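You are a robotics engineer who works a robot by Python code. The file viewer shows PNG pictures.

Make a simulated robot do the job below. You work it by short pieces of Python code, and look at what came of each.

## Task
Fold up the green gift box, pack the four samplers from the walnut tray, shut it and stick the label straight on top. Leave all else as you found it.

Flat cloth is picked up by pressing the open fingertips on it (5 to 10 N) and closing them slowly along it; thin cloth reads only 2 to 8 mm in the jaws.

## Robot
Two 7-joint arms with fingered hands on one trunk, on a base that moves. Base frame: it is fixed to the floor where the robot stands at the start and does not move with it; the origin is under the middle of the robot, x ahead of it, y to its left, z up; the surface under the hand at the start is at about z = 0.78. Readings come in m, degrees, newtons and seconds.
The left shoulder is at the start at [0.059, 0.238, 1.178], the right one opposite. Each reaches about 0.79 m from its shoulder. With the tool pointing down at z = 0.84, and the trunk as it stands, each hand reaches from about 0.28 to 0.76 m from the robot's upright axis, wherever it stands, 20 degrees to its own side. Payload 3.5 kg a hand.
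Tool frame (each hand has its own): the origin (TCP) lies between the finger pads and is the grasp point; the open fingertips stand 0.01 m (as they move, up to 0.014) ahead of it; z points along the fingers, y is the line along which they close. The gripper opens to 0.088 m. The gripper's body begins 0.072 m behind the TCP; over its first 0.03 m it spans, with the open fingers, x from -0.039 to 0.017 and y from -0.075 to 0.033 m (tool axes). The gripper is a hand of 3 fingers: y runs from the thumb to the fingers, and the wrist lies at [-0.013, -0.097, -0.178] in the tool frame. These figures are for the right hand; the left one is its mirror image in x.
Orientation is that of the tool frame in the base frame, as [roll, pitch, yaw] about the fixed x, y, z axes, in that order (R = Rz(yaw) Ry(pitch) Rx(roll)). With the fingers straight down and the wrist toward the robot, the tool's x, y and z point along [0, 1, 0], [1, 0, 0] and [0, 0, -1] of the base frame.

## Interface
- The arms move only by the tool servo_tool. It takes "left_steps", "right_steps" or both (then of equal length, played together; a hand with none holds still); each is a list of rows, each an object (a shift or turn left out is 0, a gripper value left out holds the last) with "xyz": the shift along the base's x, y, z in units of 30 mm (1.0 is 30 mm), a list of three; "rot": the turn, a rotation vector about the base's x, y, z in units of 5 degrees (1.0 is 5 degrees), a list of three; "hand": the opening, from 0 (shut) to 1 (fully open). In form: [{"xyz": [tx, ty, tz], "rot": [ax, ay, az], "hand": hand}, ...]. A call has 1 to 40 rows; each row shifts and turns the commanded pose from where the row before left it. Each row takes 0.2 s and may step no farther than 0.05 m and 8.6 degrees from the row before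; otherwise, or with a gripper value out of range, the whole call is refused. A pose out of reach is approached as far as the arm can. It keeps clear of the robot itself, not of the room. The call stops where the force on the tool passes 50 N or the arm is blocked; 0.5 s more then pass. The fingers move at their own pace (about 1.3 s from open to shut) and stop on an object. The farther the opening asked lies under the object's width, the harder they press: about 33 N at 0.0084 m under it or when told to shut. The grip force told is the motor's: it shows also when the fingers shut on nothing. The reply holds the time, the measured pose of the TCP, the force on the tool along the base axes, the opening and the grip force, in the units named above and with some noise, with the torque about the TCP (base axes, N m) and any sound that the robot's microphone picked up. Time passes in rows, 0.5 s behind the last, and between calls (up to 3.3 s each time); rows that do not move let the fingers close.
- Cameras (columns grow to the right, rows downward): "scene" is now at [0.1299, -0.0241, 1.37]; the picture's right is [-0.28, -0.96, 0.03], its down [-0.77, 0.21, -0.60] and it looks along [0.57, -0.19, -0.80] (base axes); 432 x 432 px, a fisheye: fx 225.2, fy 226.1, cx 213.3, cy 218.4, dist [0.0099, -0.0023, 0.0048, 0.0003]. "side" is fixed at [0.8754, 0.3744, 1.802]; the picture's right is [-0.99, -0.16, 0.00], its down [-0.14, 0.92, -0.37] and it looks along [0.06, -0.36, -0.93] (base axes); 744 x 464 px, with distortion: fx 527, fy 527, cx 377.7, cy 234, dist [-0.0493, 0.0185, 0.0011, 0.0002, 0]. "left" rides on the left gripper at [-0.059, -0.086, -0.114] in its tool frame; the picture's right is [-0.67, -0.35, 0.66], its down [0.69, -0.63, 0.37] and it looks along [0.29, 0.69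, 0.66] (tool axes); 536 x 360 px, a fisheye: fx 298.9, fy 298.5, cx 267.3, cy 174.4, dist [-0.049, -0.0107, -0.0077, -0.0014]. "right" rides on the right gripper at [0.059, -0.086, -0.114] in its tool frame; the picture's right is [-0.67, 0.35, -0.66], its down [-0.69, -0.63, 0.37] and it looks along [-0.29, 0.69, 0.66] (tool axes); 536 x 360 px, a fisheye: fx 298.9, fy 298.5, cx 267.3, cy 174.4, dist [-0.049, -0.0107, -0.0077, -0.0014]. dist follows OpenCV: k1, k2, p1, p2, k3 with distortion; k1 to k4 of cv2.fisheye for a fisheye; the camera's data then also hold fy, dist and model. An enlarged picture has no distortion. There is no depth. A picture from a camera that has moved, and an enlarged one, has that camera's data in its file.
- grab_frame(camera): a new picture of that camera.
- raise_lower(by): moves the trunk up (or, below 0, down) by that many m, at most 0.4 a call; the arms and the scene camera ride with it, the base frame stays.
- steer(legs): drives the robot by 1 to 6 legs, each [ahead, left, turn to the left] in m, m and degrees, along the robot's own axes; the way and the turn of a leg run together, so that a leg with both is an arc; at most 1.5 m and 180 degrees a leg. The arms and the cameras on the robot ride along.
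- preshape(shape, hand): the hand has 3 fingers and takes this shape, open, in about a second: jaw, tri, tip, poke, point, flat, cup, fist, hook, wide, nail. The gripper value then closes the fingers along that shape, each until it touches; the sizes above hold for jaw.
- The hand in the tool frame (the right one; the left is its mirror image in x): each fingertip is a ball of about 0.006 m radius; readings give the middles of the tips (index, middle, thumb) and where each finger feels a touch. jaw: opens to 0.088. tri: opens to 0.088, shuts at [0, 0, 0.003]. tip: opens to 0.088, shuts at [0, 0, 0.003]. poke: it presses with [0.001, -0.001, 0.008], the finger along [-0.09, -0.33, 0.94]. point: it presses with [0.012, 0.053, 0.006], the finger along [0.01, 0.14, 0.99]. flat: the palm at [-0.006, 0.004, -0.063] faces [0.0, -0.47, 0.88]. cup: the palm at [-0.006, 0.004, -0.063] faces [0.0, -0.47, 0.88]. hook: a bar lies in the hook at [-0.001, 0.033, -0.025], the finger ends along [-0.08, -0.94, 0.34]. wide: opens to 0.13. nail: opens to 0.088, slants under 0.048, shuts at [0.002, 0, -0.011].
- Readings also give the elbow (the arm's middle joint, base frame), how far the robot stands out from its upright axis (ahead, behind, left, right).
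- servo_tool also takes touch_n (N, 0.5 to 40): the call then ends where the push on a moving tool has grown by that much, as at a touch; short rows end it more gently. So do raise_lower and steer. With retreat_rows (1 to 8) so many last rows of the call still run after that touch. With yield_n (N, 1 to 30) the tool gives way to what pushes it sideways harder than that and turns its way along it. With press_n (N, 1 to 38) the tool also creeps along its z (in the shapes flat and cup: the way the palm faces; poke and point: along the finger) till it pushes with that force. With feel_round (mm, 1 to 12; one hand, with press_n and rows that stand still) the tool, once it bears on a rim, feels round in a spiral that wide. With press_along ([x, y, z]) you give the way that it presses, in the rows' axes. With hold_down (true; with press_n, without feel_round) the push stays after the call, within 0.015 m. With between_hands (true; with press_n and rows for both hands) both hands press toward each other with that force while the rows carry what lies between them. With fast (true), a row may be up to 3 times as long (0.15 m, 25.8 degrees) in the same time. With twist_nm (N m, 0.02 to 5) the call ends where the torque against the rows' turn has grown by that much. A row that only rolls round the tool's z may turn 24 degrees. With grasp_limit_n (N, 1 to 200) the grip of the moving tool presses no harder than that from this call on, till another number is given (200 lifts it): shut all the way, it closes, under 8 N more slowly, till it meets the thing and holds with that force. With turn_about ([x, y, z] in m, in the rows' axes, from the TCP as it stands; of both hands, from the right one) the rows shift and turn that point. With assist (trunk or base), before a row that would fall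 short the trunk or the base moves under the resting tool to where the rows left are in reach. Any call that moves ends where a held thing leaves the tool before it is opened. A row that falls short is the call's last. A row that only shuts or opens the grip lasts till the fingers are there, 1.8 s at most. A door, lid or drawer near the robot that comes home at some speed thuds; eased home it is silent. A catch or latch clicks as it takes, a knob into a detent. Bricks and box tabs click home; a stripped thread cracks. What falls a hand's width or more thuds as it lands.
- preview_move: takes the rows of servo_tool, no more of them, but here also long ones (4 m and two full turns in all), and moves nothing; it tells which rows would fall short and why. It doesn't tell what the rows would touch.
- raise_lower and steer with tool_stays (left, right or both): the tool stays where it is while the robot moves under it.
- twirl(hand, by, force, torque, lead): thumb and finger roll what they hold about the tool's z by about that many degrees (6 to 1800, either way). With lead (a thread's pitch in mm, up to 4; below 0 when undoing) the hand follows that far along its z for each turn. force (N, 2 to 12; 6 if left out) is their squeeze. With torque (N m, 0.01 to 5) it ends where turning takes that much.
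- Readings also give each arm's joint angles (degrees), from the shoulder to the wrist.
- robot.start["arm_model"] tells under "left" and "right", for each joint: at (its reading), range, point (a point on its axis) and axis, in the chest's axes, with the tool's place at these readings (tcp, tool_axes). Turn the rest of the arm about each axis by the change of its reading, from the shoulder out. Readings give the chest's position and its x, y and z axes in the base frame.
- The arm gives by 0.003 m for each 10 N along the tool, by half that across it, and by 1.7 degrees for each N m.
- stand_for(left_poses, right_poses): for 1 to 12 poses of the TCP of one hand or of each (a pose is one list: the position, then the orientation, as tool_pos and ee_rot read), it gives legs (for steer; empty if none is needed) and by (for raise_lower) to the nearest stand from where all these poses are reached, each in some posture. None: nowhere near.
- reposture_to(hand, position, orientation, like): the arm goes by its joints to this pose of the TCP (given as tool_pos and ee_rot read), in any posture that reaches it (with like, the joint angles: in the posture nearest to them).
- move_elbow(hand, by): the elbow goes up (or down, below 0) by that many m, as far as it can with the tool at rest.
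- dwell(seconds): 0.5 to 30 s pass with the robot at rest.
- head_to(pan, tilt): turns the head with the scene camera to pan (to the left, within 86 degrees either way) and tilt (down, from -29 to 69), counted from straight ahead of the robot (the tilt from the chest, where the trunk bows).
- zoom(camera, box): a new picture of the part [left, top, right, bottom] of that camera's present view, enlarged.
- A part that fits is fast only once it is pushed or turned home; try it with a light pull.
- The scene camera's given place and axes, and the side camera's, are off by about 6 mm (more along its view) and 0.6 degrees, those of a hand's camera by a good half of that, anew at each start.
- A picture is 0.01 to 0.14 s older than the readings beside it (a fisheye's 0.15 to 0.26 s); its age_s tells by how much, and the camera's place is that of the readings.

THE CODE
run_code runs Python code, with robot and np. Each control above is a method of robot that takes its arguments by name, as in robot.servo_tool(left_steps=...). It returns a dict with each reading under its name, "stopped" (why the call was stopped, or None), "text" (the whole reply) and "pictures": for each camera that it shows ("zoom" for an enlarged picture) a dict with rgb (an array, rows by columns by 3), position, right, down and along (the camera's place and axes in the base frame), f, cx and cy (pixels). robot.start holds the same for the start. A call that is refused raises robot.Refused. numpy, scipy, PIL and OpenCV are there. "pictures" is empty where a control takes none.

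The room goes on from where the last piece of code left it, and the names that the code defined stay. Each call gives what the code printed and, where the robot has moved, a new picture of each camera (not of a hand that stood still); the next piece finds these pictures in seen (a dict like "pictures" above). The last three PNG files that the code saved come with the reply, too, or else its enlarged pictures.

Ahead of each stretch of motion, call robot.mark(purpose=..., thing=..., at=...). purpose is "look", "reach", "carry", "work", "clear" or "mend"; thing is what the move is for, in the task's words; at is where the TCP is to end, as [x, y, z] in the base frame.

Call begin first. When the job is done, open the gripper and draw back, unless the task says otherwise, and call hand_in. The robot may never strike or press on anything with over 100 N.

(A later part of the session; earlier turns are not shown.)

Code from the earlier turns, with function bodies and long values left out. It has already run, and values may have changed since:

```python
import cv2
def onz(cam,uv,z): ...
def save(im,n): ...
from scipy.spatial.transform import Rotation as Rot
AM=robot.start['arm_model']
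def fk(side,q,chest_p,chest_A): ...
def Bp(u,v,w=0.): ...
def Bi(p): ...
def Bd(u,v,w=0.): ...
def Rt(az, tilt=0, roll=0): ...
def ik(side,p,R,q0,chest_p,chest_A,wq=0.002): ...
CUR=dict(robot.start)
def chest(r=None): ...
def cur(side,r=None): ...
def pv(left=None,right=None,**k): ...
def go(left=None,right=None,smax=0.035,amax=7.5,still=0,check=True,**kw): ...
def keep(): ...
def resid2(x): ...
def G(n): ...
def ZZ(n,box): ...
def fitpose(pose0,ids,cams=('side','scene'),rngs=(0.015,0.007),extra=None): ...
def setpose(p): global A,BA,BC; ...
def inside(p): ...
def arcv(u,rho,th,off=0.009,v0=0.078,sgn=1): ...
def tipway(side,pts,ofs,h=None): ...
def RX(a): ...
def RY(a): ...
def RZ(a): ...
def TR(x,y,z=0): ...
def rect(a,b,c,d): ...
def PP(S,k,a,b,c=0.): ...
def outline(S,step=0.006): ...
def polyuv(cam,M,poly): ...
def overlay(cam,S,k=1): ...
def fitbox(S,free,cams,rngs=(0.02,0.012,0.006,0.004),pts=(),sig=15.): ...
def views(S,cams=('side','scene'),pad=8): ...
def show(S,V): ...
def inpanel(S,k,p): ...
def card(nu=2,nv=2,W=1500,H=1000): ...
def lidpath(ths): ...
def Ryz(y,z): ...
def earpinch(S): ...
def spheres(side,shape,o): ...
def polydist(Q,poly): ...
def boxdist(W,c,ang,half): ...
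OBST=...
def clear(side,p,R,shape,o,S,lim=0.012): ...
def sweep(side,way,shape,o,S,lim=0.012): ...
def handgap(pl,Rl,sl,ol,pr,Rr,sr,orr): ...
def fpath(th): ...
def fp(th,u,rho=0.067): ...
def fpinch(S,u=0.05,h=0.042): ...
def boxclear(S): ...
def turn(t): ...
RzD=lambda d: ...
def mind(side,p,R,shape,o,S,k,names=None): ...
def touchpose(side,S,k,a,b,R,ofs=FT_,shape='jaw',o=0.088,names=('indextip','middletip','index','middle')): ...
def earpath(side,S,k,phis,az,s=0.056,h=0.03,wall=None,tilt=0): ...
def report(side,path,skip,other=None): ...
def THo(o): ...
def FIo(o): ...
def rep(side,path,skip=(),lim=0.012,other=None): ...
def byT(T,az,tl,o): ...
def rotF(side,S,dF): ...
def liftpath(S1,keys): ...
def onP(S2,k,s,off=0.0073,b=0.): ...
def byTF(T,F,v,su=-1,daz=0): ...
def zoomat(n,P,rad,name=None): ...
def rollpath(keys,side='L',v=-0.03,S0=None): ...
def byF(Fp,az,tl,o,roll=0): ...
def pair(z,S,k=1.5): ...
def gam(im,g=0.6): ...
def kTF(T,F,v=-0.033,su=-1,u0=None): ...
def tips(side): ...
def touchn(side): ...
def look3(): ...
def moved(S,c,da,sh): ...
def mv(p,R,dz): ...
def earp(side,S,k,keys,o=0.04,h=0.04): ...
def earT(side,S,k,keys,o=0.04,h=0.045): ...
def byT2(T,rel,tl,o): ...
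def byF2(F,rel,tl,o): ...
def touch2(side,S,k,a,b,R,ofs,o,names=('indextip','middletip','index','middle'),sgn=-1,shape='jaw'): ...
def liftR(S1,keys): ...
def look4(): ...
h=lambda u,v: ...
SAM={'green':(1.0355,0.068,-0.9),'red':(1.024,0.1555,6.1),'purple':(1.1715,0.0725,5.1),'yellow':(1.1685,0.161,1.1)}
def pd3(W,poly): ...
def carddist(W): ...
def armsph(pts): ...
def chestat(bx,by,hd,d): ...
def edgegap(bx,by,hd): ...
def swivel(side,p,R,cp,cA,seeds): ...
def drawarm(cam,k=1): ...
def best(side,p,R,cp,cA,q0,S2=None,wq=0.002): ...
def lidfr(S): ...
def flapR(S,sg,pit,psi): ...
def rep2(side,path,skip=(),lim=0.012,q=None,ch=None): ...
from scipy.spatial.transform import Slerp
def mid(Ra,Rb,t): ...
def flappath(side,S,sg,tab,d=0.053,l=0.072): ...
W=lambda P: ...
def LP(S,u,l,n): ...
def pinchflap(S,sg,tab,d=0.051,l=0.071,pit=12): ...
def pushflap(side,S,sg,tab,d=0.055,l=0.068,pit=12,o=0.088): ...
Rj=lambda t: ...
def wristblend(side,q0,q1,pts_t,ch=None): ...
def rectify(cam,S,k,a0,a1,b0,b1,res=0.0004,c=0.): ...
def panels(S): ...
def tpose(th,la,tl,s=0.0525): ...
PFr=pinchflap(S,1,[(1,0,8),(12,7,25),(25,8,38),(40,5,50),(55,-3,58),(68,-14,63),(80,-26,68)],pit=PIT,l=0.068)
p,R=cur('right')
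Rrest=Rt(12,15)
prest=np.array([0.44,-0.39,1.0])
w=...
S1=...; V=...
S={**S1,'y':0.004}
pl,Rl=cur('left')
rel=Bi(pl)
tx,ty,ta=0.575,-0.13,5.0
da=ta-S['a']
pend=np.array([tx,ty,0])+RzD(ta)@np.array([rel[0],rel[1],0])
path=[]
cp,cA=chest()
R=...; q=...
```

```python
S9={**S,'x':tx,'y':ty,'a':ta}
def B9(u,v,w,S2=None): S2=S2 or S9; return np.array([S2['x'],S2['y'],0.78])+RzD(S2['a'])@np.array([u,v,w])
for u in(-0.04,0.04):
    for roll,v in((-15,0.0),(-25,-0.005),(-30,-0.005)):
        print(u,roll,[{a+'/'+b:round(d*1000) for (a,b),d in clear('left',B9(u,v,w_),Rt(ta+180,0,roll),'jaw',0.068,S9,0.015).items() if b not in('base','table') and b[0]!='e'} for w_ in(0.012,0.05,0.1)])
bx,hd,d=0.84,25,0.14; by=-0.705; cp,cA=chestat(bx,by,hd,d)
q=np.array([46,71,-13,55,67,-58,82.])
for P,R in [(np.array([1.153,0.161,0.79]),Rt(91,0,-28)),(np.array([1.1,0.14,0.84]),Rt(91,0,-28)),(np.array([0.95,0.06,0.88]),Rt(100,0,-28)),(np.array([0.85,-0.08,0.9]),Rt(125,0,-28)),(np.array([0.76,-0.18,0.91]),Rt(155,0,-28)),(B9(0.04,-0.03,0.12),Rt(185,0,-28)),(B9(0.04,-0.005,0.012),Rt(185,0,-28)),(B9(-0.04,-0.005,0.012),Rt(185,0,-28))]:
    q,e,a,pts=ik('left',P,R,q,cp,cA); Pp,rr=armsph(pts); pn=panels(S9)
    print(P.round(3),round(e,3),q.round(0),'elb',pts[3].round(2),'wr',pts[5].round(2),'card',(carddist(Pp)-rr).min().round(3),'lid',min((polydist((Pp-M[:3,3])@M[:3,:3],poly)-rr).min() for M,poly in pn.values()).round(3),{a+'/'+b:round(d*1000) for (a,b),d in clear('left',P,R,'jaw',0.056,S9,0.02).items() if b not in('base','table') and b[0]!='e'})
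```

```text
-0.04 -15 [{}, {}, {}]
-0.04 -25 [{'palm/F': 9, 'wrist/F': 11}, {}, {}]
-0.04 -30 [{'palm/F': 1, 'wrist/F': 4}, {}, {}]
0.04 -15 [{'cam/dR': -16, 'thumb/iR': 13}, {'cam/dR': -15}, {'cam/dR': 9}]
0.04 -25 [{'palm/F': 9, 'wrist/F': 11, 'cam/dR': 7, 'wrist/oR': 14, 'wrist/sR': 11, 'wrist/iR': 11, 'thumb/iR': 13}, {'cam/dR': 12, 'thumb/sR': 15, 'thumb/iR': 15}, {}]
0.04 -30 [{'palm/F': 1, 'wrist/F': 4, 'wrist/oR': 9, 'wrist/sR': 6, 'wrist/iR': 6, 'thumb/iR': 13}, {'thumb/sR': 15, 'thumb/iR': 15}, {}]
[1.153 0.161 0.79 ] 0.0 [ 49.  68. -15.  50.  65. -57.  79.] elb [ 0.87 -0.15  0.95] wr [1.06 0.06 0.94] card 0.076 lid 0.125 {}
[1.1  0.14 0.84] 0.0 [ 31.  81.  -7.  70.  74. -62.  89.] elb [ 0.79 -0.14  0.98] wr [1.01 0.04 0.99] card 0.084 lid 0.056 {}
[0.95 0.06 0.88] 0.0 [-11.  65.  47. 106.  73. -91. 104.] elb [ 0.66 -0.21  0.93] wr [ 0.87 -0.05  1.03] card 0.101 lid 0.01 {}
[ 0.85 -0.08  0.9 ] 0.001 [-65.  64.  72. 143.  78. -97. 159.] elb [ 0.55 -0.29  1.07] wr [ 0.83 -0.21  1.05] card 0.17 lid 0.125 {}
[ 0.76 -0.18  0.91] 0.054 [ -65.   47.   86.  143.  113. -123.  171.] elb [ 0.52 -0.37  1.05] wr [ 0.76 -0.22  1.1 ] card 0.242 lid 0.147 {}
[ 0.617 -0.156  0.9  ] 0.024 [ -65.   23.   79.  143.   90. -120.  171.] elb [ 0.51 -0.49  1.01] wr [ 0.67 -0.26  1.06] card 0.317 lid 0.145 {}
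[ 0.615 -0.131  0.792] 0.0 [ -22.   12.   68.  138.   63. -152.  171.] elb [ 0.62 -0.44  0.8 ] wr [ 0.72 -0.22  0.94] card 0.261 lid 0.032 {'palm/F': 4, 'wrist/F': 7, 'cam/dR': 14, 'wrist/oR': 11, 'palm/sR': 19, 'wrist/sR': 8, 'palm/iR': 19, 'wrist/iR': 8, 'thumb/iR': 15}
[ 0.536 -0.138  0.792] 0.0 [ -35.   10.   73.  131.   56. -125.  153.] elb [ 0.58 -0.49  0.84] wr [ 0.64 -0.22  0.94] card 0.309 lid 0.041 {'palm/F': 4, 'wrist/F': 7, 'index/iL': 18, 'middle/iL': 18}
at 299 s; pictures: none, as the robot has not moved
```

```python
def armrep(side,way,q,cp,cA,S2,o=0.056,n=6,verbose=True):
    pn=panels(S2); res=[]
    for i in range(len(way)):
        for t in (np.linspace(1/n,1,n) if i else [1]):
            P=way[i-1][0]*(1-t)+way[i][0]*t if i else way[0][0]; R=mid(way[i-1][1],way[i][1],t) if i else way[0][1]
            q,e,a,pts=ik(side,P,R,q,cp,cA); Pp,rr=armsph(pts); N,Q,s=spheres(side,'jaw',o); Pp=np.vstack([Pp,(P+Q@R.T)[4:10]]); rr=np.r_[rr,s[4:10]]
            c=[(carddist(Pp)-rr).min(),min((polydist((Pp-M[:3,3])@M[:3,:3],poly)-rr).min() for M,poly in pn.values()),min((boxdist(Pp,*OBST[k][:2],np.array(OBST[k][2]))-rr).min() for k in('disp','label','table'))]
            res.append(c+[e])
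        if verbose:
            m=np.array(res[-n:] if i else res); print(P.round(3),q.round(0),'elb',pts[3].round(2),'card/box/disp',m[:,:3].min(0).round(3),'e',m[:,3].max().round(3),{a+'/'+b:round(d*1000) for (a,b),d in clear(side,P,R,'jaw',o,S2,0.015).items() if b not in('base','table') and b[0]!='e'})
    return q
tx,ty,ta=0.575,-0.06,15.0; S9={**S,'x':tx,'y':ty,'a':ta}
for (bx,hd,d) in [(0.87,25,0.13),(0.87,40,0.13)]:
  by=-0.7; by+=(edgegap(bx,by,hd)-0.035)/0.99; cp,cA=chestat(bx,by,hd,d); print(bx,by,hd,d)
  for k in('yellow','purple'):
    x,y,a=SAM[k]; g=np.array([x-0.028,y,0.79]); R=Rt(90+a,0,-17); Rb=Rt(ta+90,0,-17)
    q,e,c,pts=best('left',g,R,cp,cA,np.array([50,75,-35,55,70,-45,80.]),S9)
    way=[(g,R),(g+[-0.03,0.012,0.03],R),(np.array([0.97,0.07,0.86]),R),(np.array([0.82,-0.04,0.9]),mid(R,Rb,0.5)),(B9(0.11,-0.045,0.12),Rb),(B9(-0.015,-0.008,0.11),Rb),(B9(-0.015,-0.005,0.012),Rb)]
    print(k); armrep('left',way,q,cp,cA,S9)
```

```text
0.87 -0.7010386935193752 25 0.13
yellow
[1.14  0.161 0.79 ] [ 47.  71. -20.  53.  67. -65.  81.] elb [ 0.88 -0.14  0.97] card/box/disp [0.062 0.151 0.096] e 0.0 {}
[1.11  0.173 0.82 ] [ 44.  76. -17.  55.  73. -66.  78.] elb [ 0.86 -0.14  0.99] card/box/disp [0.064 0.143 0.101] e 0.0 {}
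[0.97 0.07 0.86] [-26.  79.  42. 100.  78. -74.  94.] elb [ 0.67 -0.19  1.02] card/box/disp [0.069 0.096 0.129] e 0.0 {}
[ 0.82 -0.04  0.9 ] [-50.  49.  73. 127.  87. -88.  94.] elb [ 0.56 -0.33  1.  ] card/box/disp [0.06  0.105 0.086] e 0.0 {}
[ 0.693 -0.075  0.9  ] [-54.  29.  81. 126.  93. -85.  76.] elb [ 0.54 -0.43  0.98] card/box/disp [0.158 0.099 0.069] e 0.0 {}
[ 0.563 -0.072  0.89 ] [-52.  25.  88. 103. 102. -84.  47.] elb [ 0.55 -0.45  0.96] card/box/disp [0.279 0.068 0.052] e 0.0 {}
[ 0.562 -0.069  0.792] [-41.  19.  82. 100.  90. -78.  37.] elb [ 0.58 -0.45  0.89] card/box/disp [ 0.299  0.025 -0.018] e 0.0 {}
purple
[1.144 0.072 0.79 ] [ 35.  81. -25.  84.  67. -76. 116.] elb [ 0.83 -0.14  0.99] card/box/disp [0.025 0.126 0.096] e 0.0 {}
[1.114 0.084 0.82 ] [ 30.  89. -21.  86.  73. -72. 113.] elb [ 0.8  -0.14  1.03] card/box/disp [0.028 0.127 0.101] e 0.0 {}
[0.97 0.07 0.86] [ 14. 132. -50. 103.  75. -20. 119.] elb [ 0.79 -0.21  1.22] card/box/disp [0.029 0.14  0.133] e 0.0 {}
[ 0.82 -0.04  0.9 ] [ 39. 146. -91. 122.   9. -12. 171.] elb [ 0.73 -0.27  1.26] card/box/disp [0.058 0.11  0.173] e 0.054 {}
[ 0.693 -0.075  0.9  ] [-35. 146. -90. 124.  85.  84.  63.] elb [ 0.89 -0.2   1.22] card/box/disp [0.155 0.081 0.186] e 0.07 {}
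[ 0.563 -0.072  0.89 ] [-36. 125. -99. 103.  78.  94.  62.] elb [ 0.79 -0.18  1.17] card/box/disp [0.186 0.068 0.193] e 0.0 {}
[ 0.562 -0.069  0.792] [-31. 115. -91. 100.  89.  80.  56.] elb [ 0.75 -0.17  1.14] card/box/disp [0.22  0.025 0.098] e 0.0 {}
0.87 -0.7134885527313729 40 0.13
yellow
[1.14  0.161 0.79 ] [ 86.  45. -66.  11.  87. -48.  60.] elb [ 0.94 -0.19  1.  ] card/box/disp [0.003 0.232 0.096] e 0.004 {}
[1.11  0.173 0.82 ] [ 89.  49. -76.  11. 102. -51.  55.] elb [ 0.93 -0.18  1.02] card/box/disp [0.006 0.227 0.101] e 0.003 {}
[0.97 0.07 0.86] [ 90.  57. -12.   3.  67. -87.  41.] elb [ 0.88 -0.17  1.07] card/box/disp [0.014 0.177 0.133] e 0.076 {}
[ 0.82 -0.04  0.9 ] [  84.   77.    7.    3.   77. -121.   43.] elb [ 0.78 -0.16  1.1 ] card/box/disp [0.06  0.053 0.173] e 0.139 {}
[ 0.693 -0.075  0.9  ] [  47.   93.    4.    3.  125. -126.   34.] elb [ 0.67 -0.18  1.08] card/box/disp [ 0.158 -0.02   0.151] e 0.144 {}
[ 0.563 -0.072  0.89 ] [ -12.   92.   23.    3.  163. -116.   14.] elb [ 0.6  -0.23  1.05] card/box/disp [ 0.279 -0.028  0.135] e 0.138 {}
[ 0.562 -0.069  0.792] [  -3.   80.   12.    3.  163. -101.   -2.] elb [ 0.59 -0.24  0.99] card/box/disp [0.342 0.014 0.089] e 0.102 {}
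purple
[1.144 0.072 0.79 ] [ 63.  55. -34.  65.  58. -81. 104.] elb [ 0.84 -0.17  0.95] card/box/disp [0.025 0.119 0.096] e 0.0 {}
[1.114 0.084 0.82 ] [ 62.  60. -31.  69.  62. -83. 102.] elb [ 0.81 -0.17  0.96] card/box/disp [0.026 0.106 0.101] e 0.0 {}
[0.97 0.07 0.86] [ 36.  87. -19.  93.  77. -76. 103.] elb [ 0.67 -0.18  1.03] card/box/disp [0.035 0.086 0.124] e 0.0 {}
[ 0.82 -0.04  0.9 ] [ 34. 143. -58. 126.  67. -25. 125.] elb [ 0.64 -0.32  1.26] card/box/disp [0.058 0.11  0.146] e 0.0 {}
[ 0.693 -0.075  0.9  ] [ 59. 146. -90. 123.  77. -24.  98.] elb [ 0.58 -0.36  1.23] card/box/disp [0.155 0.1   0.164] e 0.037 {}
[ 0.563 -0.072  0.89 ] [ -2. 145. -92. 110.  77.  52.  74.] elb [ 0.71 -0.28  1.26] card/box/disp [0.279 0.068 0.16 ] e 0.039 {}
[ 0.562 -0.069  0.792] [ -0. 130. -88. 107.  94.  47.  56.] elb [ 0.66 -0.25  1.2 ] card/box/disp [0.343 0.025 0.098] e 0.0 {}
at 299 s; pictures: none, as the robot has not moved
```

```python
def jac(side,q,cp,cA):
    m=AM[side]; T=np.eye(4); ax=[];pt=[]
    for i in range(7):
        a=np.array(m['axis'][i]);a=a/np.linalg.norm(a);p=np.array(m['point'][i]); ax.append(T[:3,:3]@a); pt.append(T[:3,:3]@p+T[:3,3])
        R=Rot.from_rotvec(a*np.radians(q[i]-m['at'][i])).as_matrix(); Ti=np.eye(4);Ti[:3,:3]=R;Ti[:3,3]=p-R@p; T=T@Ti
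    C=np.array(cA).T; p=T[:3,:3]@np.array(m['tcp'])+T[:3,3]
    J=np.array([np.r_[C@np.cross(a,p-x),C@a] for a,x in zip(ax,pt)]).T
    return C@p+cp,C@T[:3,:3]@np.array(m['tool_axes']).T,J
def track(side,q,way,cp,cA,kmid=0.0,wt=np.ones(7),step=0.01,cb=None):
    q=np.array(q,float); rg=np.array(AM[side]['range'],float); p0,R0,_=jac(side,q,cp,cA); out=[]
    for P,R in way:
        n=int(max(np.linalg.norm(P-p0)/step,np.degrees(Rot.from_matrix(R@R0.T).magnitude())/2,1))+1; sl=Slerp([0,1],Rot.from_matrix([R0,R]))
        for t in np.linspace(1/n,1,n):
            pt,Rt_=p0*(1-t)+P*t,sl(t).as_matrix()
            for it in range(3):
                p,Rr,J=jac(side,q,cp,cA); e=np.r_[pt-p,Rot.from_matrix(Rt_@Rr.T).as_rotvec()]
                Jw=J/wt; Ji=(Jw.T@np.linalg.inv(Jw@Jw.T+1e-5*np.eye(6)))/wt[:,None]; dq=Ji@e
                if it==0: dq=dq+(np.eye(7)-Ji@J)@(-kmid*np.radians(q-rg.mean(1)))
                q=np.clip(q+np.degrees(dq),rg[:,0],rg[:,1])
            if cb: cb(q,pt,Rt_)
        p0,R0=P,R; out.append(q.copy())
    return out
cp,cA=chest(); qs=[34.4,2.3,-34.4,106.6,12.5,-115.3,158.2]
print(CUR['right_joint angles'])
for km in(0,0.01,0.03,0.1): print(km,track('right',qs,[(a,b) for a,b,_,_ in w],cp,cA,km)[-1].round(0))
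print('second: flap pinch path, real [37,-7.7,-10,104.4,17.3,-138.1,151.7]')
for km in(0,0.01,0.03,0.1): print(km,track('right',[39.2,64.7,-49.9,105.6,38.6,-21.4,119.5],[(a,b) for a,b,_,_ in PFr[1:]],cp,cA,km)[-1].round(0))
```

```text
[-17.6, 92.8, 15.1, 123.2, 73.4, -38.0, 42.2]
0 [-15.  94.  12. 122.  73. -38.  42.]
0.01 [ -1.  64.  18. 123.  82. -72.  33.]
0.03 [  5.  51.  22. 124.  83. -87.  31.]
0.1 [ -4.  71.  16. 123.  80. -63.  34.]
second: flap pinch path, real [37,-7.7,-10,104.4,17.3,-138.1,151.7]
0 [  37.  -13.   -6.  103.    7. -131.  143.]
0.01 [  36.  -23.    4.  103.  -11. -117.  126.]
0.03 [  37.  -23.    5.  103.  -13. -115.  124.]
0.1 [  37.  -23.    8.  103.  -17. -113.  121.]
at 299 s; pictures: none, as the robot has not moved
```

```python
def simarm(side,q,way,cp,cA,S2,o=0.056,verbose=True,step=0.012):
    pn=[v for k,v in panels(S2).items() if k in('lid','tuck','dL','dR','F','B','oL','oR')]; N,Q,s=spheres(side,'jaw',o); log=[]
    def cb(q,P,R):
        p,_,pts=fk(side,q,cp,cA); Pp,rr=armsph(pts); Pp=np.vstack([Pp,(P+Q@R.T)[4:10]]); rr=np.r_[rr,s[4:10]]
        log.append([(carddist(Pp)-rr).min(),min((polydist((Pp-M[:3,3])@M[:3,:3],poly)-rr).min() for M,poly in pn),min((boxdist(Pp,*OBST[k][:2],np.array(OBST[k][2]))-rr).min() for k in('disp','label')),(Pp[:28,2]-rr[:28]).min()-0.78,np.linalg.norm(p-P)])
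    for P,R in way:
        k=len(log); q=track(side,q,[(P,R)],cp,cA,step=step,cb=cb)[-1]; m=np.array(log[k:])
        if verbose: print('  ',np.round(P,3),q.round(0),'elb',fk(side,q,cp,cA)[2][3].round(2),'card/box/disp/tab',m[:,:4].min(0).round(3),'e',m[:,4].max().round(3))
    return q,np.array(log)
def carry(k,S2,lev=0,roll=-17,offc=0.028):
    x,y,a=SAM[k]; g=np.array([x,y,0.79])-RzD(a)@np.array([offc,0,0]); R=Rt(90+a,0,roll); Rb=Rt(S2['a']+90,0,roll); ub=0.012-offc
    return [(g,R),(g+[-0.03,0.012,0.03],R),(np.array([0.93,0.06,0.87]),mid(R,Rb,0.2)),(B9(0.21,-0.035,0.115,S2),mid(R,Rb,0.7)),(B9(0.1,-0.045,0.115,S2),Rb),(B9(ub,-0.01,0.11,S2),Rb),(B9(ub,-0.005,0.012+lev*0.011,S2),Rb)]
for (bx,hd,d) in [(0.87,25,0.11),(0.87,30,0.15)]:
  by=-0.7; by+=(edgegap(bx,by,hd)-0.035)/0.99; cp,cA=chestat(bx,by,hd,d); print(bx,round(by,3),hd,d)
  for seed in([45,65,-5,55,60,-70,75.],[55,70,-30,55,70,-55,80.],[65,72,-55,55,75,-40,85.]):
    way=carry('yellow',S9); q=ik('left',*way[0],seed,cp,cA)[0]; print(' start',q.round(0)); q,_=simarm('left',q,way,cp,cA,S9)
```

```text
0.87 -0.701 25 0.11
 start [ 46.  62.  -7.  48.  56. -66.  75.]
   [1.141 0.16  0.79 ] [ 46.  62.  -7.  48.  56. -66.  75.] elb [ 0.89 -0.16  0.96] card/box/disp/tab [0.05  0.162 0.203 0.119] e 0.0
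   [1.111 0.172 0.82 ] [ 43.  67.  -4.  51.  61. -69.  73.] elb [ 0.87 -0.15  0.97] card/box/disp/tab [0.055 0.149 0.2   0.124] e 0.0
   [0.93 0.06 0.87] [-24.  69.  45. 103.  75. -81.  93.] elb [ 0.65 -0.22  0.99] card/box/disp/tab [0.071 0.093 0.107 0.139] e 0.0
   [ 0.787 -0.039  0.895] [-47.  44.  69. 126.  83. -88.  90.] elb [ 0.56 -0.35  0.99] card/box/disp/tab [0.072 0.089 0.074 0.153] e 0.0
   [ 0.683 -0.078  0.895] [-52.  27.  78. 125.  89. -84.  74.] elb [ 0.54 -0.44  0.98] card/box/disp/tab [0.176 0.091 0.068 0.145] e 0.0
   [ 0.562 -0.074  0.89 ] [-52.  24.  85. 104.  99. -82.  46.] elb [ 0.54 -0.46  0.97] card/box/disp/tab [0.278 0.07  0.064 0.139] e 0.0
   [ 0.561 -0.069  0.792] [-41.  19.  79.  99.  88. -75.  36.] elb [ 0.57 -0.46  0.91] card/box/disp/tab [ 0.313  0.025 -0.005  0.075] e 0.0
 start [ 50.  71. -32.  48.  70. -58.  81.]
   [1.141 0.16  0.79 ] [ 50.  71. -32.  48.  70. -58.  81.] elb [ 0.88 -0.15  0.99] card/box/disp/tab [0.052 0.171 0.211 0.131] e 0.0
   [1.111 0.172 0.82 ] [ 47.  77. -30.  51.  75. -59.  78.] elb [ 0.86 -0.14  1.01] card/box/disp/tab [0.055 0.164 0.209 0.139] e 0.0
   [0.93 0.06 0.87] [ 16. 133. -58. 105.  58. -14. 129.] elb [ 0.77 -0.21  1.24] card/box/disp/tab [0.069 0.132 0.202 0.164] e 0.0
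   [ 0.787 -0.039  0.895] [  51.  147. -102.  128.   29.  -12.  142.] elb [ 0.69 -0.29  1.26] card/box/disp/tab [0.072 0.089 0.21  0.202] e 0.06
   [ 0.683 -0.078  0.895] [  58.  147. -121.  128.   10.    0.  140.] elb [ 0.66 -0.3   1.24] card/box/disp/tab [0.151 0.094 0.146 0.161] e 0.146
   [ 0.562 -0.074  0.89 ] [  54.  147. -139.  101.   51.   33.   86.] elb [ 0.67 -0.3   1.25] card/box/disp/tab [0.211 0.049 0.14  0.154] e 0.094
   [ 0.561 -0.069  0.792] [  78.  147. -147.   96.   65.   25.   69.] elb [ 0.63 -0.3   1.19] card/box/disp/tab [0.289 0.025 0.129 0.14 ] e 0.077
 start [ 59.  77. -58.  49.  81. -49.  84.]
   [1.141 0.16  0.79 ] [ 59.  77. -58.  49.  81. -49.  84.] elb [ 0.89 -0.14  1.03] card/box/disp/tab [0.043 0.193 0.219 0.131] e 0.0
   [1.111 0.172 0.82 ] [ 58.  83. -56.  52.  86. -50.  80.] elb [ 0.86 -0.14  1.05] card/box/disp/tab [0.047 0.18  0.218 0.139] e 0.0
   [0.93 0.06 0.87] [ 37. 129. -71. 106.  69. -22. 115.] elb [ 0.74 -0.21  1.22] card/box/disp/tab [0.063 0.149 0.214 0.164] e 0.0
   [ 0.787 -0.039  0.895] [  54.  147. -103.  128.   40.  -14.  130.] elb [ 0.68 -0.29  1.26] card/box/disp/tab [0.072 0.089 0.215 0.201] e 0.064
   [ 0.683 -0.078  0.895] [  58.  147. -121.  128.   20.    0.  130.] elb [ 0.66 -0.3   1.24] card/box/disp/tab [0.148 0.094 0.146 0.161] e 0.146
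   [ 0.562 -0.074  0.89 ] [  50.  147. -139.  101.   56.   37.   82.] elb [ 0.67 -0.3   1.26] card/box/disp/tab [0.211 0.049 0.14  0.156] e 0.082
   [ 0.561 -0.069  0.792] [  76.  147. -147.   96.   67.   28.   67.] elb [ 0.63 -0.3   1.2 ] card/box/disp/tab [0.289 0.025 0.129 0.144] e 0.075
0.87 -0.706 30 0.15
 start [ 56.  61.  -9.  50.  57. -74.  76.]
   [1.141 0.16  0.79 ] [ 56.  61.  -9.  50.  57. -74.  76.] elb [ 0.89 -0.15  0.93] card/box/disp/tab [0.059 0.148 0.175 0.098] e 0.0
   [1.111 0.172 0.82 ] [ 54.  65.  -6.  52.  62. -77.  74.] elb [ 0.87 -0.15  0.94] card/box/disp/tab [0.063 0.134 0.173 0.101] e 0.0
   [0.93 0.06 0.87] [-10.  72.  44. 103.  81. -93.  94.] elb [ 0.66 -0.21  0.95] card/box/disp/tab [0.071 0.061 0.068 0.107] e 0.0
   [ 0.787 -0.039  0.895] [ -33.   49.   74.  126.   93. -106.   95.] elb [ 0.57 -0.33  0.92] card/box/disp/tab [0.072 0.068 0.012 0.09 ] e 0.0
   [ 0.683 -0.078  0.895] [ -38.   34.   87.  126.   99. -106.   80.] elb [ 0.55 -0.41  0.9 ] card/box/disp/tab [ 0.176  0.091 -0.009  0.069] e 0.0
   [ 0.562 -0.074  0.89 ] [ -36.   31.   96.  105.  103. -106.   55.] elb [ 0.55 -0.42  0.89] card/box/disp/tab [ 0.278  0.07  -0.019  0.059] e 0.0
   [ 0.561 -0.069  0.792] [ -24.   23.   92.  103.   89. -100.   43.] elb [ 0.6  -0.42  0.82] card/box/disp/tab [ 0.298  0.025 -0.073 -0.008] e 0.0
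 start [ 60.  70. -32.  51.  70. -65.  82.]
   [1.141 0.16  0.79 ] [ 60.  70. -32.  51.  70. -65.  82.] elb [ 0.88 -0.14  0.96] card/box/disp/tab [0.063 0.149 0.18  0.129] e 0.0
   [1.111 0.172 0.82 ] [ 59.  75. -30.  53.  75. -67.  78.] elb [ 0.86 -0.14  0.98] card/box/disp/tab [0.066 0.14  0.178 0.134] e 0.0
   [0.93 0.06 0.87] [ 19. 136. -50. 105.  88. -17. 102.] elb [ 0.75 -0.23  1.22] card/box/disp/tab [0.071 0.113 0.165 0.152] e 0.0
   [ 0.787 -0.039  0.895] [ 44. 147. -88. 129.  61.  -6. 113.] elb [ 0.69 -0.29  1.24] card/box/disp/tab [0.072 0.089 0.174 0.176] e 0.095
   [ 0.683 -0.078  0.895] [  40.  147. -108.  129.   60.   14.   96.] elb [ 0.69 -0.3   1.24] card/box/disp/tab [0.145 0.076 0.123 0.145] e 0.147
   [ 0.562 -0.074  0.89 ] [  29.  147. -126.  104.   60.   51.   80.] elb [ 0.71 -0.29  1.25] card/box/disp/tab [0.234 0.038 0.122 0.146] e 0.028
   [ 0.561 -0.069  0.792] [  44.  134. -138.  101.   77.   48.   63.] elb [ 0.68 -0.26  1.19] card/box/disp/tab [0.278 0.025 0.129 0.133] e 0.0
 start [ 69.  76. -56.  51.  81. -57.  84.]
   [1.141 0.16  0.79 ] [ 69.  76. -56.  51.  81. -57.  84.] elb [ 0.88 -0.14  1.  ] card/box/disp/tab [0.056 0.166 0.186 0.131] e 0.0
   [1.111 0.172 0.82 ] [ 68.  81. -55.  53.  85. -58.  80.] elb [ 0.85 -0.14  1.01] card/box/disp/tab [0.058 0.161 0.185 0.139] e 0.0
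   [0.93 0.06 0.87] [ 48. 130. -67. 106.  86. -32. 100.] elb [ 0.71 -0.23  1.18] card/box/disp/tab [0.07  0.129 0.179 0.164] e 0.0
   [ 0.787 -0.039  0.895] [ 51. 147. -90. 129.  76. -12.  99.] elb [ 0.68 -0.3   1.23] card/box/disp/tab [0.072 0.089 0.181 0.178] e 0.094
   [ 0.683 -0.078  0.895] [  26.  147. -105.  128.   76.   27.   80.] elb [ 0.73 -0.28  1.25] card/box/disp/tab [0.139 0.081 0.126 0.15 ] e 0.12
   [ 0.562 -0.074  0.89 ] [  26.  146. -126.  104.   62.   54.   78.] elb [ 0.72 -0.28  1.24] card/box/disp/tab [0.257 0.047 0.126 0.161] e 0.01
   [ 0.561 -0.069  0.792] [  39.  132. -136.  101.   79.   52.   62.] elb [ 0.69 -0.24  1.19] card/box/disp/tab [0.28  0.025 0.129 0.133] e 0.0
at 299 s; pictures: none, as the robot has not moved
```

```python
zl=zoomat('right',(0.605,-0.41,0.85),0.095); save(cv2.resize(zl['rgb'],None,fx=2,fy=2,interpolation=cv2.INTER_CUBIC),'a.png')
zc=zoomat('right',(1.23,-0.14,0.91),0.17); save(cv2.resize(zc['rgb'],None,fx=2,fy=2,interpolation=cv2.INTER_CUBIC),'b.png')
zl2=zoomat('scene',(0.605,-0.40,0.84),0.10); save(cv2.resize(zl2['rgb'],None,fx=2,fy=2,interpolation=cv2.INTER_CUBIC),'c.png')
def Rup(hd,pit):   # thumb on top, fingers pointing along heading, pitched down
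    z=RzD(hd)@np.array([np.cos(np.radians(pit)),0,-np.sin(np.radians(pit))]); y=RzD(hd)@np.array([-np.sin(np.radians(pit)),0,-np.cos(np.radians(pit))]); return np.stack([np.cross(y,z),y,z],1)
rng_=np.random.default_rng(0)
def sols(side,P,R,cp,cA,n=14):
    rg=np.array(AM[side]['range'],float); out=[]
    for i in range(n):
        s=np.r_[rng_.uniform(0,60),rng_.uniform(0,50),rng_.uniform(-50,30),100,rng_.uniform(-150,150),rng_.uniform(-140,140),rng_.uniform(-150,150)]
        q,e,a,pts=ik(side,P,R,s,cp,cA)
        if e<0.001 and a<0.5: out.append((np.minimum(q-rg[:,0],rg[:,1]-q).min().round(0),q.round(0),pts[3].round(2)))
    return sorted(out,key=lambda t:-t[0])
for side,st in(('right',(0.55,-0.87,98,0.0)),('left',(0.78,-0.87,100,0.0))):
    cp,cA=chestat(*st)
    for P,R in((np.array([0.612,-0.445,0.858]),Rup(98.4,0)),(np.array([0.59,-0.19,0.88]),Rup(105,12))):
        print(side,P); [print('   ',s) for s in sols(side,P,R,cp,cA)[:4]]
```

```text
right [ 0.612 -0.445  0.858]
    (np.float64(18.0), array([ -3.,  10., -36., 126., 129.,  81.,  13.]), array([ 0.82, -0.82,  0.87]))
    (np.float64(18.0), array([  -0.,   15.,  -39.,  126.,   -3.,  -84., -114.]), array([ 0.84, -0.8 ,  0.88]))
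    (np.float64(18.0), array([  -2.,   13.,  -37.,  126.,   -3.,  -83., -116.]), array([ 0.83, -0.81,  0.88]))
    (np.float64(17.0), array([  19.,   33.,  -57.,  127.,   10., -100.,  -81.]), array([ 0.9 , -0.69,  0.92]))
right [ 0.59 -0.19  0.88]
    (np.float64(51.0), array([  52.,   28.,  -42.,   77.,   45.,  -74., -119.]), array([ 0.83, -0.54,  1.  ]))
    (np.float64(35.0), array([  43.,   12.,  -17.,   76.,   32.,  -81., -136.]), array([ 0.77, -0.58,  0.95]))
    (np.float64(18.0), array([  42.,   -4.,    4.,   76.,   18.,  -82., -154.]), array([ 0.7 , -0.61,  0.94]))
    (np.float64(4.0), array([  67.,   38.,  -70.,   78., -160.,   62.,   44.]), array([ 0.85, -0.5 ,  1.08]))
left [ 0.612 -0.445  0.858]
    (np.float64(26.0), array([   3.,    3.,  -35.,  117.,   -5.,  -80., -123.]), array([ 0.53, -0.87,  0.87]))
    (np.float64(25.0), array([  35.,   32.,  -67.,  119.,   19., -104.,  -68.]), array([ 0.38, -0.73,  0.95]))
    (np.float64(25.0), array([ 31.,  30., -63., 119., 133., 102.,  43.]), array([ 0.39, -0.74,  0.93]))
    (np.float64(25.0), array([  40.,   34.,  -72.,  119.,   22., -105.,  -62.]), array([ 0.38, -0.71,  0.97]))
left [ 0.59 -0.19  0.88]
    (np.float64(37.0), array([ 70.,  14., -59.,  50.,  46., -70., -98.]), array([ 0.5 , -0.58,  1.06]))
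    (np.float64(35.0), array([  67.,   12.,  -51.,   50.,   40.,  -73., -102.]), array([ 0.5 , -0.59,  1.04]))
    (np.float64(26.0), array([  61.,    3.,  -28.,   50.,   23.,  -75., -113.]), array([ 0.53, -0.6 ,  1.01]))
    (np.float64(17.0), array([  58.,   -6.,   -6.,   50.,    5.,  -74., -126.]), array([ 0.57, -0.61,  1.  ]))
at 299 s; pictures: a.png, b.png, c.png
```

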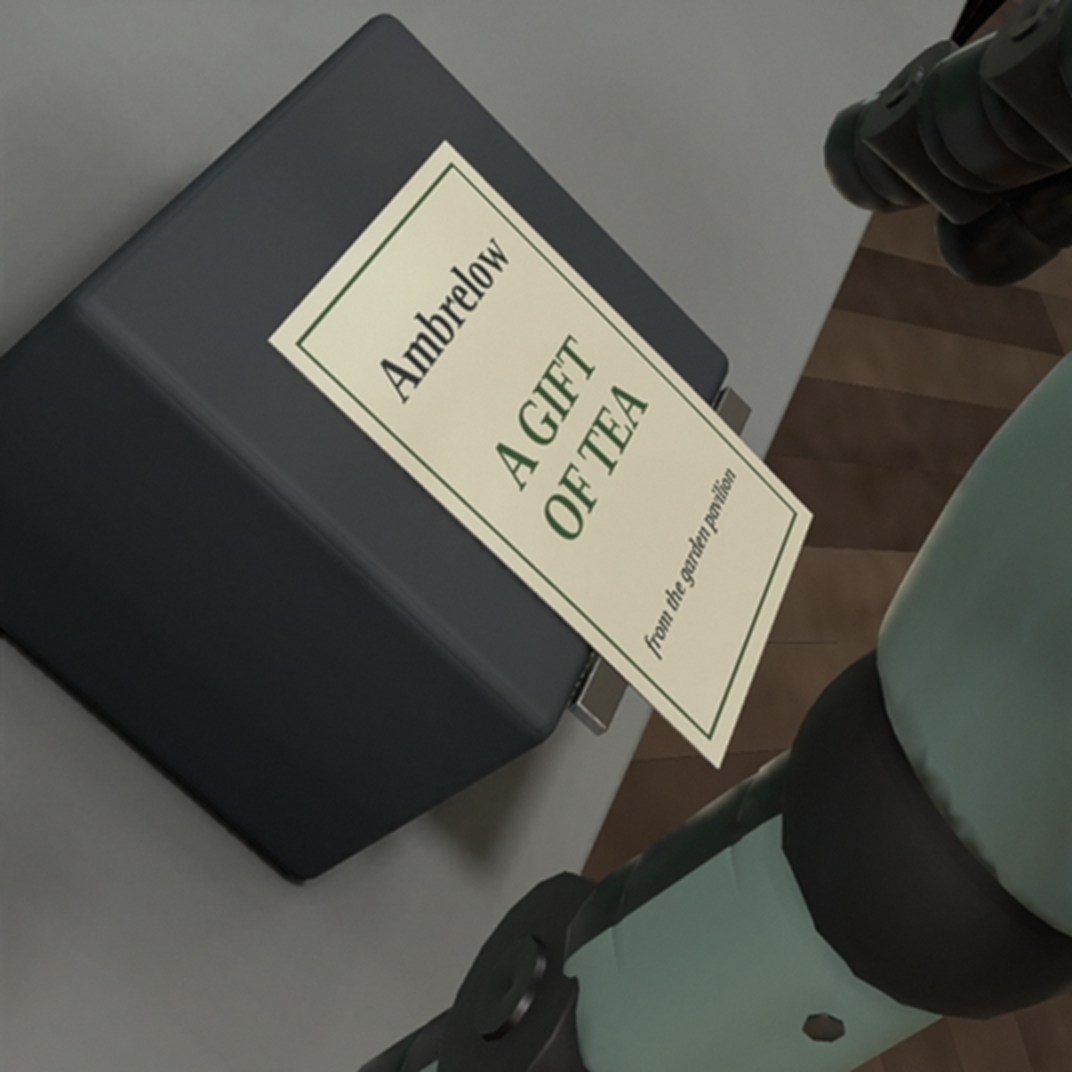

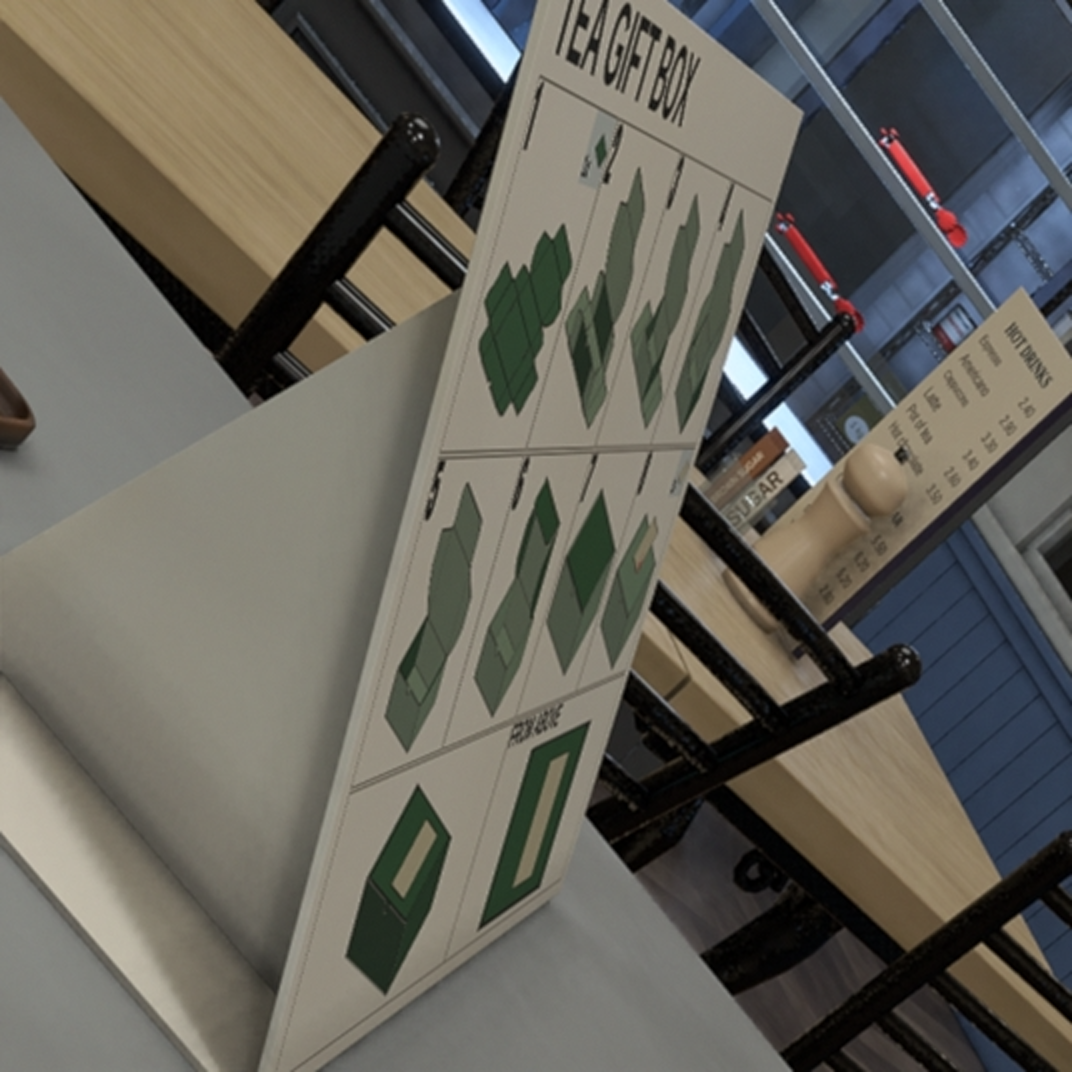

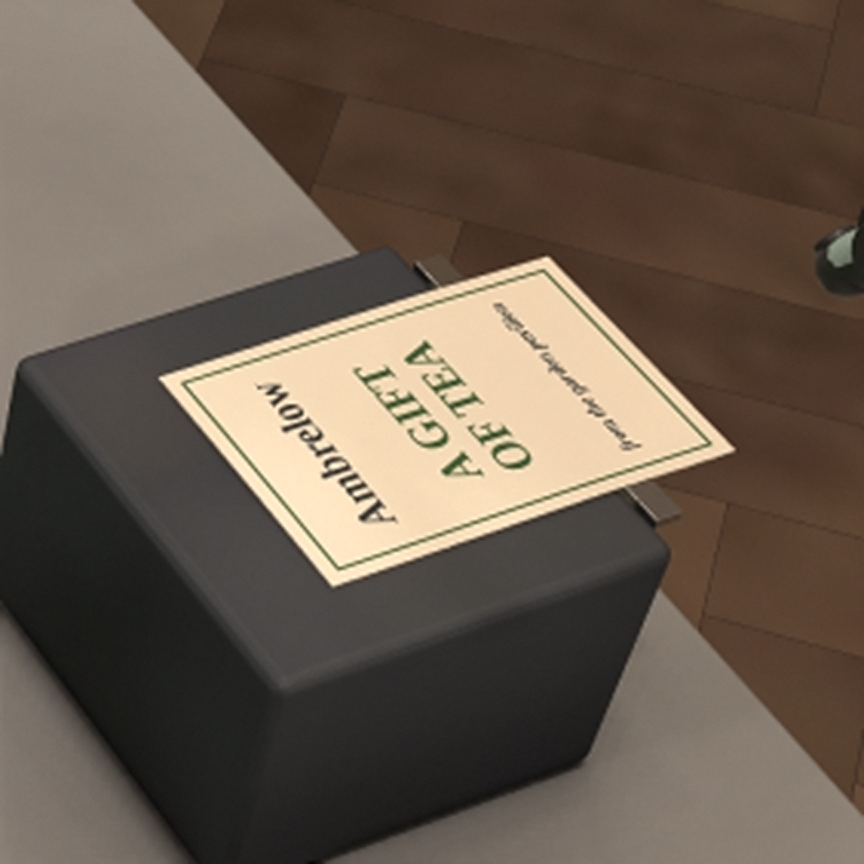

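```python
cs=G('scene')
for n_,uv in dict(cab1=(372,250),cab2=(395,300),plant=(375,215),rad1=(345,175),rad2=(285,130)).items(): print(n_,onz(cs,uv,0).round(2))
tx,ty,ta=0.58,-0.10,12.0; S9={**S,'x':tx,'y':ty,'a':ta}
def gp(k,offc,roll,dz=0): x,y,a=SAM[k]; return np.array([x,y,0.79+dz])-RzD(a)@np.array([offc,0,0]),Rt(90+a,0,roll)
way=[(np.array([0.93,0.05,0.9]),Rt(90,0,-17)),(np.array([1.08,0.1,0.85]),Rt(93,0,-17)),gp('purple',.028,-17,0.025),gp('purple',.028,-17),gp('purple',.028,-17,0.02),gp('yellow',.028,-17,0.02),gp('yellow',.028,-17),gp('red',.028,-17,0.02),gp('red',0.005,-12),gp('green',.005,-12,0.02),gp('green',0.005,-12),(np.array([0.98,0.06,0.83]),Rt(90,0,-12)),(np.array([0.87,-0.02,0.9]),Rt(90,0,-12))]
for (bx,hd,d) in [(0.87,28,0.12),(0.89,33,0.14)]:
  by=-0.7; by+=(edgegap(bx,by,hd)-0.035)/0.99; cp,cA=chestat(bx,by,hd,d); print(bx,round(by,3),hd,d)
  for seed in([45,65,-10,55,62,-70,77.],):
    q=ik('left',*way[6],seed,cp,cA)[0]; q=track('left',q,way[:6][::-1],cp,cA)[-1]; q,_=simarm('left',q,way,cp,cA,S9)
```

```text
cab1 [ 0.43 -1.57  0.  ]
cab2 [-0.04 -1.52  0.  ]
plant [ 0.73 -1.91  0.  ]
rad1 [ 1.3  -1.93  0.  ]
rad2 [ 2.22 -1.65  0.  ]
0.87 -0.704 28 0.12
   [0.93 0.05 0.9 ] [-17.  72.  47. 104.  82. -89.  90.] elb [ 0.65 -0.22  0.99] card/box/disp/tab [0.059 0.059 0.098 0.154] e 0.0
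   [1.08 0.1  0.85] [ 28.  77.  -3.  82.  70. -83.  99.] elb [ 0.78 -0.15  0.98] card/box/disp/tab [0.043 0.054 0.102 0.152] e 0.0
   [1.144 0.07  0.815] [ 39.  67. -12.  81.  61. -88. 108.] elb [ 0.83 -0.16  0.95] card/box/disp/tab [0.021 0.087 0.16  0.119] e 0.0
   [1.144 0.07  0.79 ] [ 37.  66. -13.  80.  58. -85. 108.] elb [ 0.83 -0.16  0.94] card/box/disp/tab [0.022 0.092 0.166 0.109] e 0.0
   [1.144 0.07  0.81 ] [ 38.  67. -12.  81.  61. -88. 108.] elb [ 0.83 -0.16  0.95] card/box/disp/tab [0.022 0.094 0.168 0.113] e 0.0
   [1.141 0.16  0.81 ] [ 54.  63. -15.  48.  60. -69.  77.] elb [ 0.89 -0.15  0.97] card/box/disp/tab [0.029 0.1   0.172 0.119] e 0.0
   [1.141 0.16  0.79 ] [ 53.  62. -15.  46.  59. -66.  76.] elb [ 0.89 -0.16  0.96] card/box/disp/tab [0.05  0.154 0.194 0.122] e 0.0
   [0.996 0.153 0.81 ] [ 17.  79.   0.  71.  71. -65.  86.] elb [ 0.75 -0.16  0.99] card/box/disp/tab [0.061 0.059 0.146 0.122] e 0.0
   [1.019 0.155 0.79 ] [ 28.  75.  -8.  66.  67. -71.  86.] elb [ 0.78 -0.16  0.97] card/box/disp/tab [0.111 0.066 0.149 0.136] e 0.0
   [1.031 0.068 0.81 ] [  9.  83.   1.  92.  70. -74. 100.] elb [ 0.73 -0.17  1.01] card/box/disp/tab [0.048 0.07  0.147 0.139] e 0.0
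   [1.031 0.068 0.79 ] [ 10.  81.  -1.  91.  67. -73. 100.] elb [ 0.73 -0.17  0.99] card/box/disp/tab [0.052 0.07  0.141 0.136] e 0.0
   [0.98 0.06 0.83] [-13.  86.  20.  98.  74. -71.  99.] elb [ 0.69 -0.18  1.04] card/box/disp/tab [0.055 0.06  0.143 0.143] e 0.0
   [ 0.87 -0.02  0.9 ] [-41.  65.  62. 121.  85. -89.  94.] elb [ 0.58 -0.27  1.02] card/box/disp/tab [0.047 0.06  0.113 0.182] e 0.0
0.89 -0.706 33 0.14
   [0.93 0.05 0.9 ] [ -8.  74.  44. 104.  85. -95.  89.] elb [ 0.66 -0.21  0.96] card/box/disp/tab [0.059 0.057 0.079 0.13 ] e 0.0
   [1.08 0.1  0.85] [ 37.  74.  -4.  83.  71. -88.  97.] elb [ 0.79 -0.16  0.96] card/box/disp/tab [0.043 0.054 0.084 0.127] e 0.0
   [1.144 0.07  0.815] [ 45.  65. -13.  83.  63. -93. 107.] elb [ 0.84 -0.16  0.93] card/box/disp/tab [0.024 0.071 0.149 0.098] e 0.0
   [1.144 0.07  0.79 ] [ 44.  64. -14.  82.  60. -89. 107.] elb [ 0.83 -0.16  0.92] card/box/disp/tab [0.022 0.084 0.158 0.088] e 0.0
   [1.144 0.07  0.81 ] [ 45.  65. -13.  83.  62. -92. 107.] elb [ 0.83 -0.16  0.93] card/box/disp/tab [0.025 0.085 0.16  0.092] e 0.0
   [1.141 0.16  0.81 ] [ 59.  61. -16.  50.  60. -73.  77.] elb [ 0.89 -0.15  0.95] card/box/disp/tab [0.032 0.092 0.164 0.098] e 0.0
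   [1.141 0.16  0.79 ] [ 58.  60. -16.  49.  59. -70.  76.] elb [ 0.89 -0.16  0.94] card/box/disp/tab [0.054 0.145 0.184 0.109] e 0.0
   [0.996 0.153 0.81 ] [ 26.  78.  -1.  72.  72. -71.  85.] elb [ 0.75 -0.16  0.97] card/box/disp/tab [0.065 0.059 0.131 0.109] e 0.0
   [1.019 0.155 0.79 ] [ 36.  74.  -9.  67.  67. -76.  85.] elb [ 0.79 -0.16  0.95] card/box/disp/tab [0.112 0.059 0.135 0.121] e 0.0
   [1.031 0.068 0.81 ] [ 19.  82.  -1.  94.  73. -80.  98.] elb [ 0.73 -0.17  0.98] card/box/disp/tab [0.048 0.058 0.128 0.123] e 0.0
   [1.031 0.068 0.79 ] [ 19.  79.  -3.  93.  70. -78.  98.] elb [ 0.73 -0.17  0.97] card/box/disp/tab [0.052 0.056 0.121 0.133] e 0.0
   [0.98 0.06 0.83] [ -2.  86.  16.  99.  77. -76.  97.] elb [ 0.69 -0.19  1.01] card/box/disp/tab [0.055 0.057 0.121 0.141] e 0.0
   [ 0.87 -0.02  0.9 ] [-31.  68.  61. 121.  90. -96.  93.] elb [ 0.59 -0.27  0.98] card/box/disp/tab [0.047 0.057 0.082 0.152] e 0.0
at 299 s; pictures: none, as the robot has not moved
```

```python
bx,hd,d=0.71,102,0.12; by=-0.7; by+=(edgegap(bx,by,hd)-0.035)/0.99; cp,cA=chestat(bx,by,hd,d); print(by)
for side,P,R,seed in [('left',B9(-0.118,-0.044,0.012),Rt(ta,0),[55,40,-55,70,120,-70,-45]),('left',B9(-0.12,0.0,0.09),Rt(ta,25),[55,40,-55,70,120,-70,-45]),('left',B9(0,0,0.012),Rt(ta+90,0,-12),[55,10,-30,70,30,-100,70]),
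   ('right',B9(0.12,0.04,0.155),flapR(S9,1,27,76),[45,0,-20,80,15,-120,140]),('right',B9(0.04,0.05,0.225),Rt(ta+90,15),[70,10,-30,70,30,-120,90]),('right',B9(0.02,0.05,0.085),Rt(ta+90,10),[70,10,-30,70,30,-120,90])]:
    q,e,a,pts=ik(side,P,R,seed,cp,cA); Pp,rr=armsph(pts); print(side,P.round(3),round(e,3),q.round(0),pts[3].round(2),'card',(carddist(Pp)-rr).min().round(3),'disp',min((boxdist(Pp,*OBST[k][:2],np.array(OBST[k][2]))-rr).min() for k in('disp','label')).round(3))
pl,Rl=cur('left'); da=ta-S['a']; pend=np.array([tx,ty,0])+RzD(ta)@np.array([rel[0],rel[1],0]); pend[2]=pl[2]
path=[]
for t in np.linspace(0.125,1,8):
    P=pl*(1-t)+pend*t+np.array([0.015,0,0])*np.sin(np.pi*t); S2=moved(S,pl,da*t,P-pl); path.append((P,RzD(da*t)@Rl,0.0,S2))
print([boxclear(x[3]) for x in path][3:6]); cp,cA=chest()
print(track('left',CUR['left_joint angles'],[(x[0],x[1]) for x in path],cp,cA)[-1].round(0))
pv(left=[(P+[0,0,0.012],R,None) for P,R,_,_ in path])
```

```text
-0.70051358062737
left [ 0.474 -0.168  0.792] 0.0 [ 73.  49. -53.  81. 124. -79. -30.] [ 0.25 -0.43  0.97] card 0.597 disp 0.197
left [ 0.463 -0.125  0.87 ] 0.0 [ 71.  46. -39.  65. 146. -86. -46.] [ 0.26 -0.43  0.96] card 0.67 disp 0.222
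left [ 0.58  -0.1    0.792] 0.0 [  57.    6.  -21.   87.   40. -103.   74.] [ 0.43 -0.44  0.84] card 0.425 disp 0.014
right [ 0.689 -0.036  0.935] 0.0 [  57.    2.  -13.  101.    7. -121.  149.] [ 0.83 -0.35  0.84] card 0.182 disp 0.074
right [ 0.609 -0.043  1.005] 0.0 [  80.   13.  -17.   88.   49. -123.   77.] [ 0.83 -0.27  0.95] card 0.167 disp 0.151
right [ 0.589 -0.047  0.865] 0.0 [  70.   13.  -28.   83.   40. -106.   77.] [ 0.85 -0.3   0.9 ] card 0.151 disp 0.107
[({'disp': 0.105, 'glass': 0.247, 'posts': 0.274}, np.float64(0.458)), ({'disp': 0.108, 'glass': 0.265, 'posts': 0.295}, np.float64(0.465)), ({'disp': 0.125, 'glass': 0.291, 'posts': 0.323}, np.float64(0.471))]
[ 62. -16. -58.  47.  32. -93. 109.]
every row is in reach
left fingertips at the last pose, as now bent (base frame): [[0.481, -0.168, 0.788], [0.479, -0.152, 0.79], [0.465, -0.166, 0.788]]
at 299 s; pictures: scene, side
```

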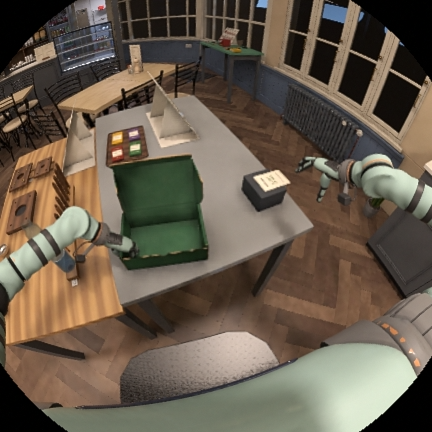

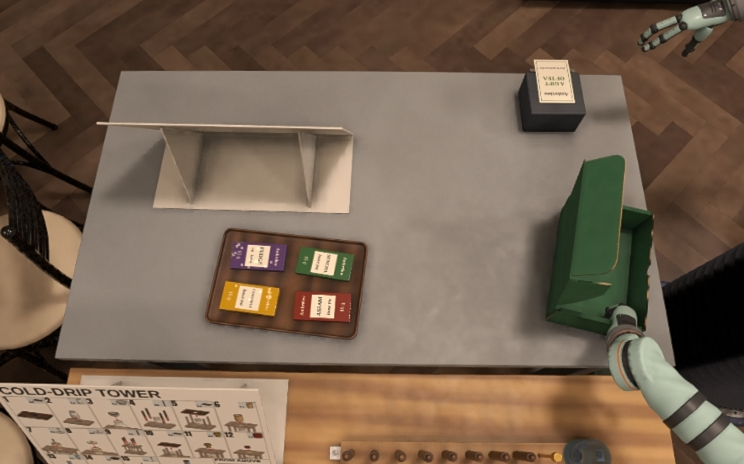

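```python
robot.mark(purpose='carry',thing='green gift box',at=pend.tolist())
lift=np.array([0,0,0.0115])
ww=[(pl+lift,Rl,None,2)]+[(P+lift,R,None) for P,R,_,_ in path]
r=go(left=ww,smax=0.025,amax=6)
V=views(S9,('side','scene'))+[G('right'),G('left')]; S1=fitbox(S9,['x','y','a'],V,(0.02,0.012,0.008)); S1=fitbox(S1,['x','y','z','rx','ry','a','lid'],V,(0.006,0.005,0.004))
save(overlay(V[0],S1,1.5),'a.png');save(overlay(V[2],S1,2),'c.png')
```

```text
t 303.3 stopped: None
   left_touch : [[-0.0049, -0.0009, 0.0045], [0.0107, 0.0003, 0.0018], [0.0012, -0.0094, 0.0031]]
   left joints allow a turn about the tool's z of : [110.0, 0.0]
   left [0.481, -0.1653, 0.7906] box [ 0.1702 -0.0005  0.0106] rot [179.8, 0.0, 97.8] F [0.5, 0.8, 9.3] open 0.0 grip 24.8 q [66.1, -12.6, -66.4, 51.0, 41.1, -94.8, 115.1]
{'x': 0.5948, 'y': -0.1173, 'a': 3.6} sd [0.  0.  0.1] n 577 med 1.2
{'x': 0.5924, 'y': -0.1198, 'z': 0.0014, 'rx': 0.5, 'ry': 0.5, 'a': 0.8, 'lid': -2.9} sd [0.  0.  0.  0.1 0.1 0.1 0.2] n 818 med 0.82
at 303 s; pictures: scene, left, side, a.png, c.png
```

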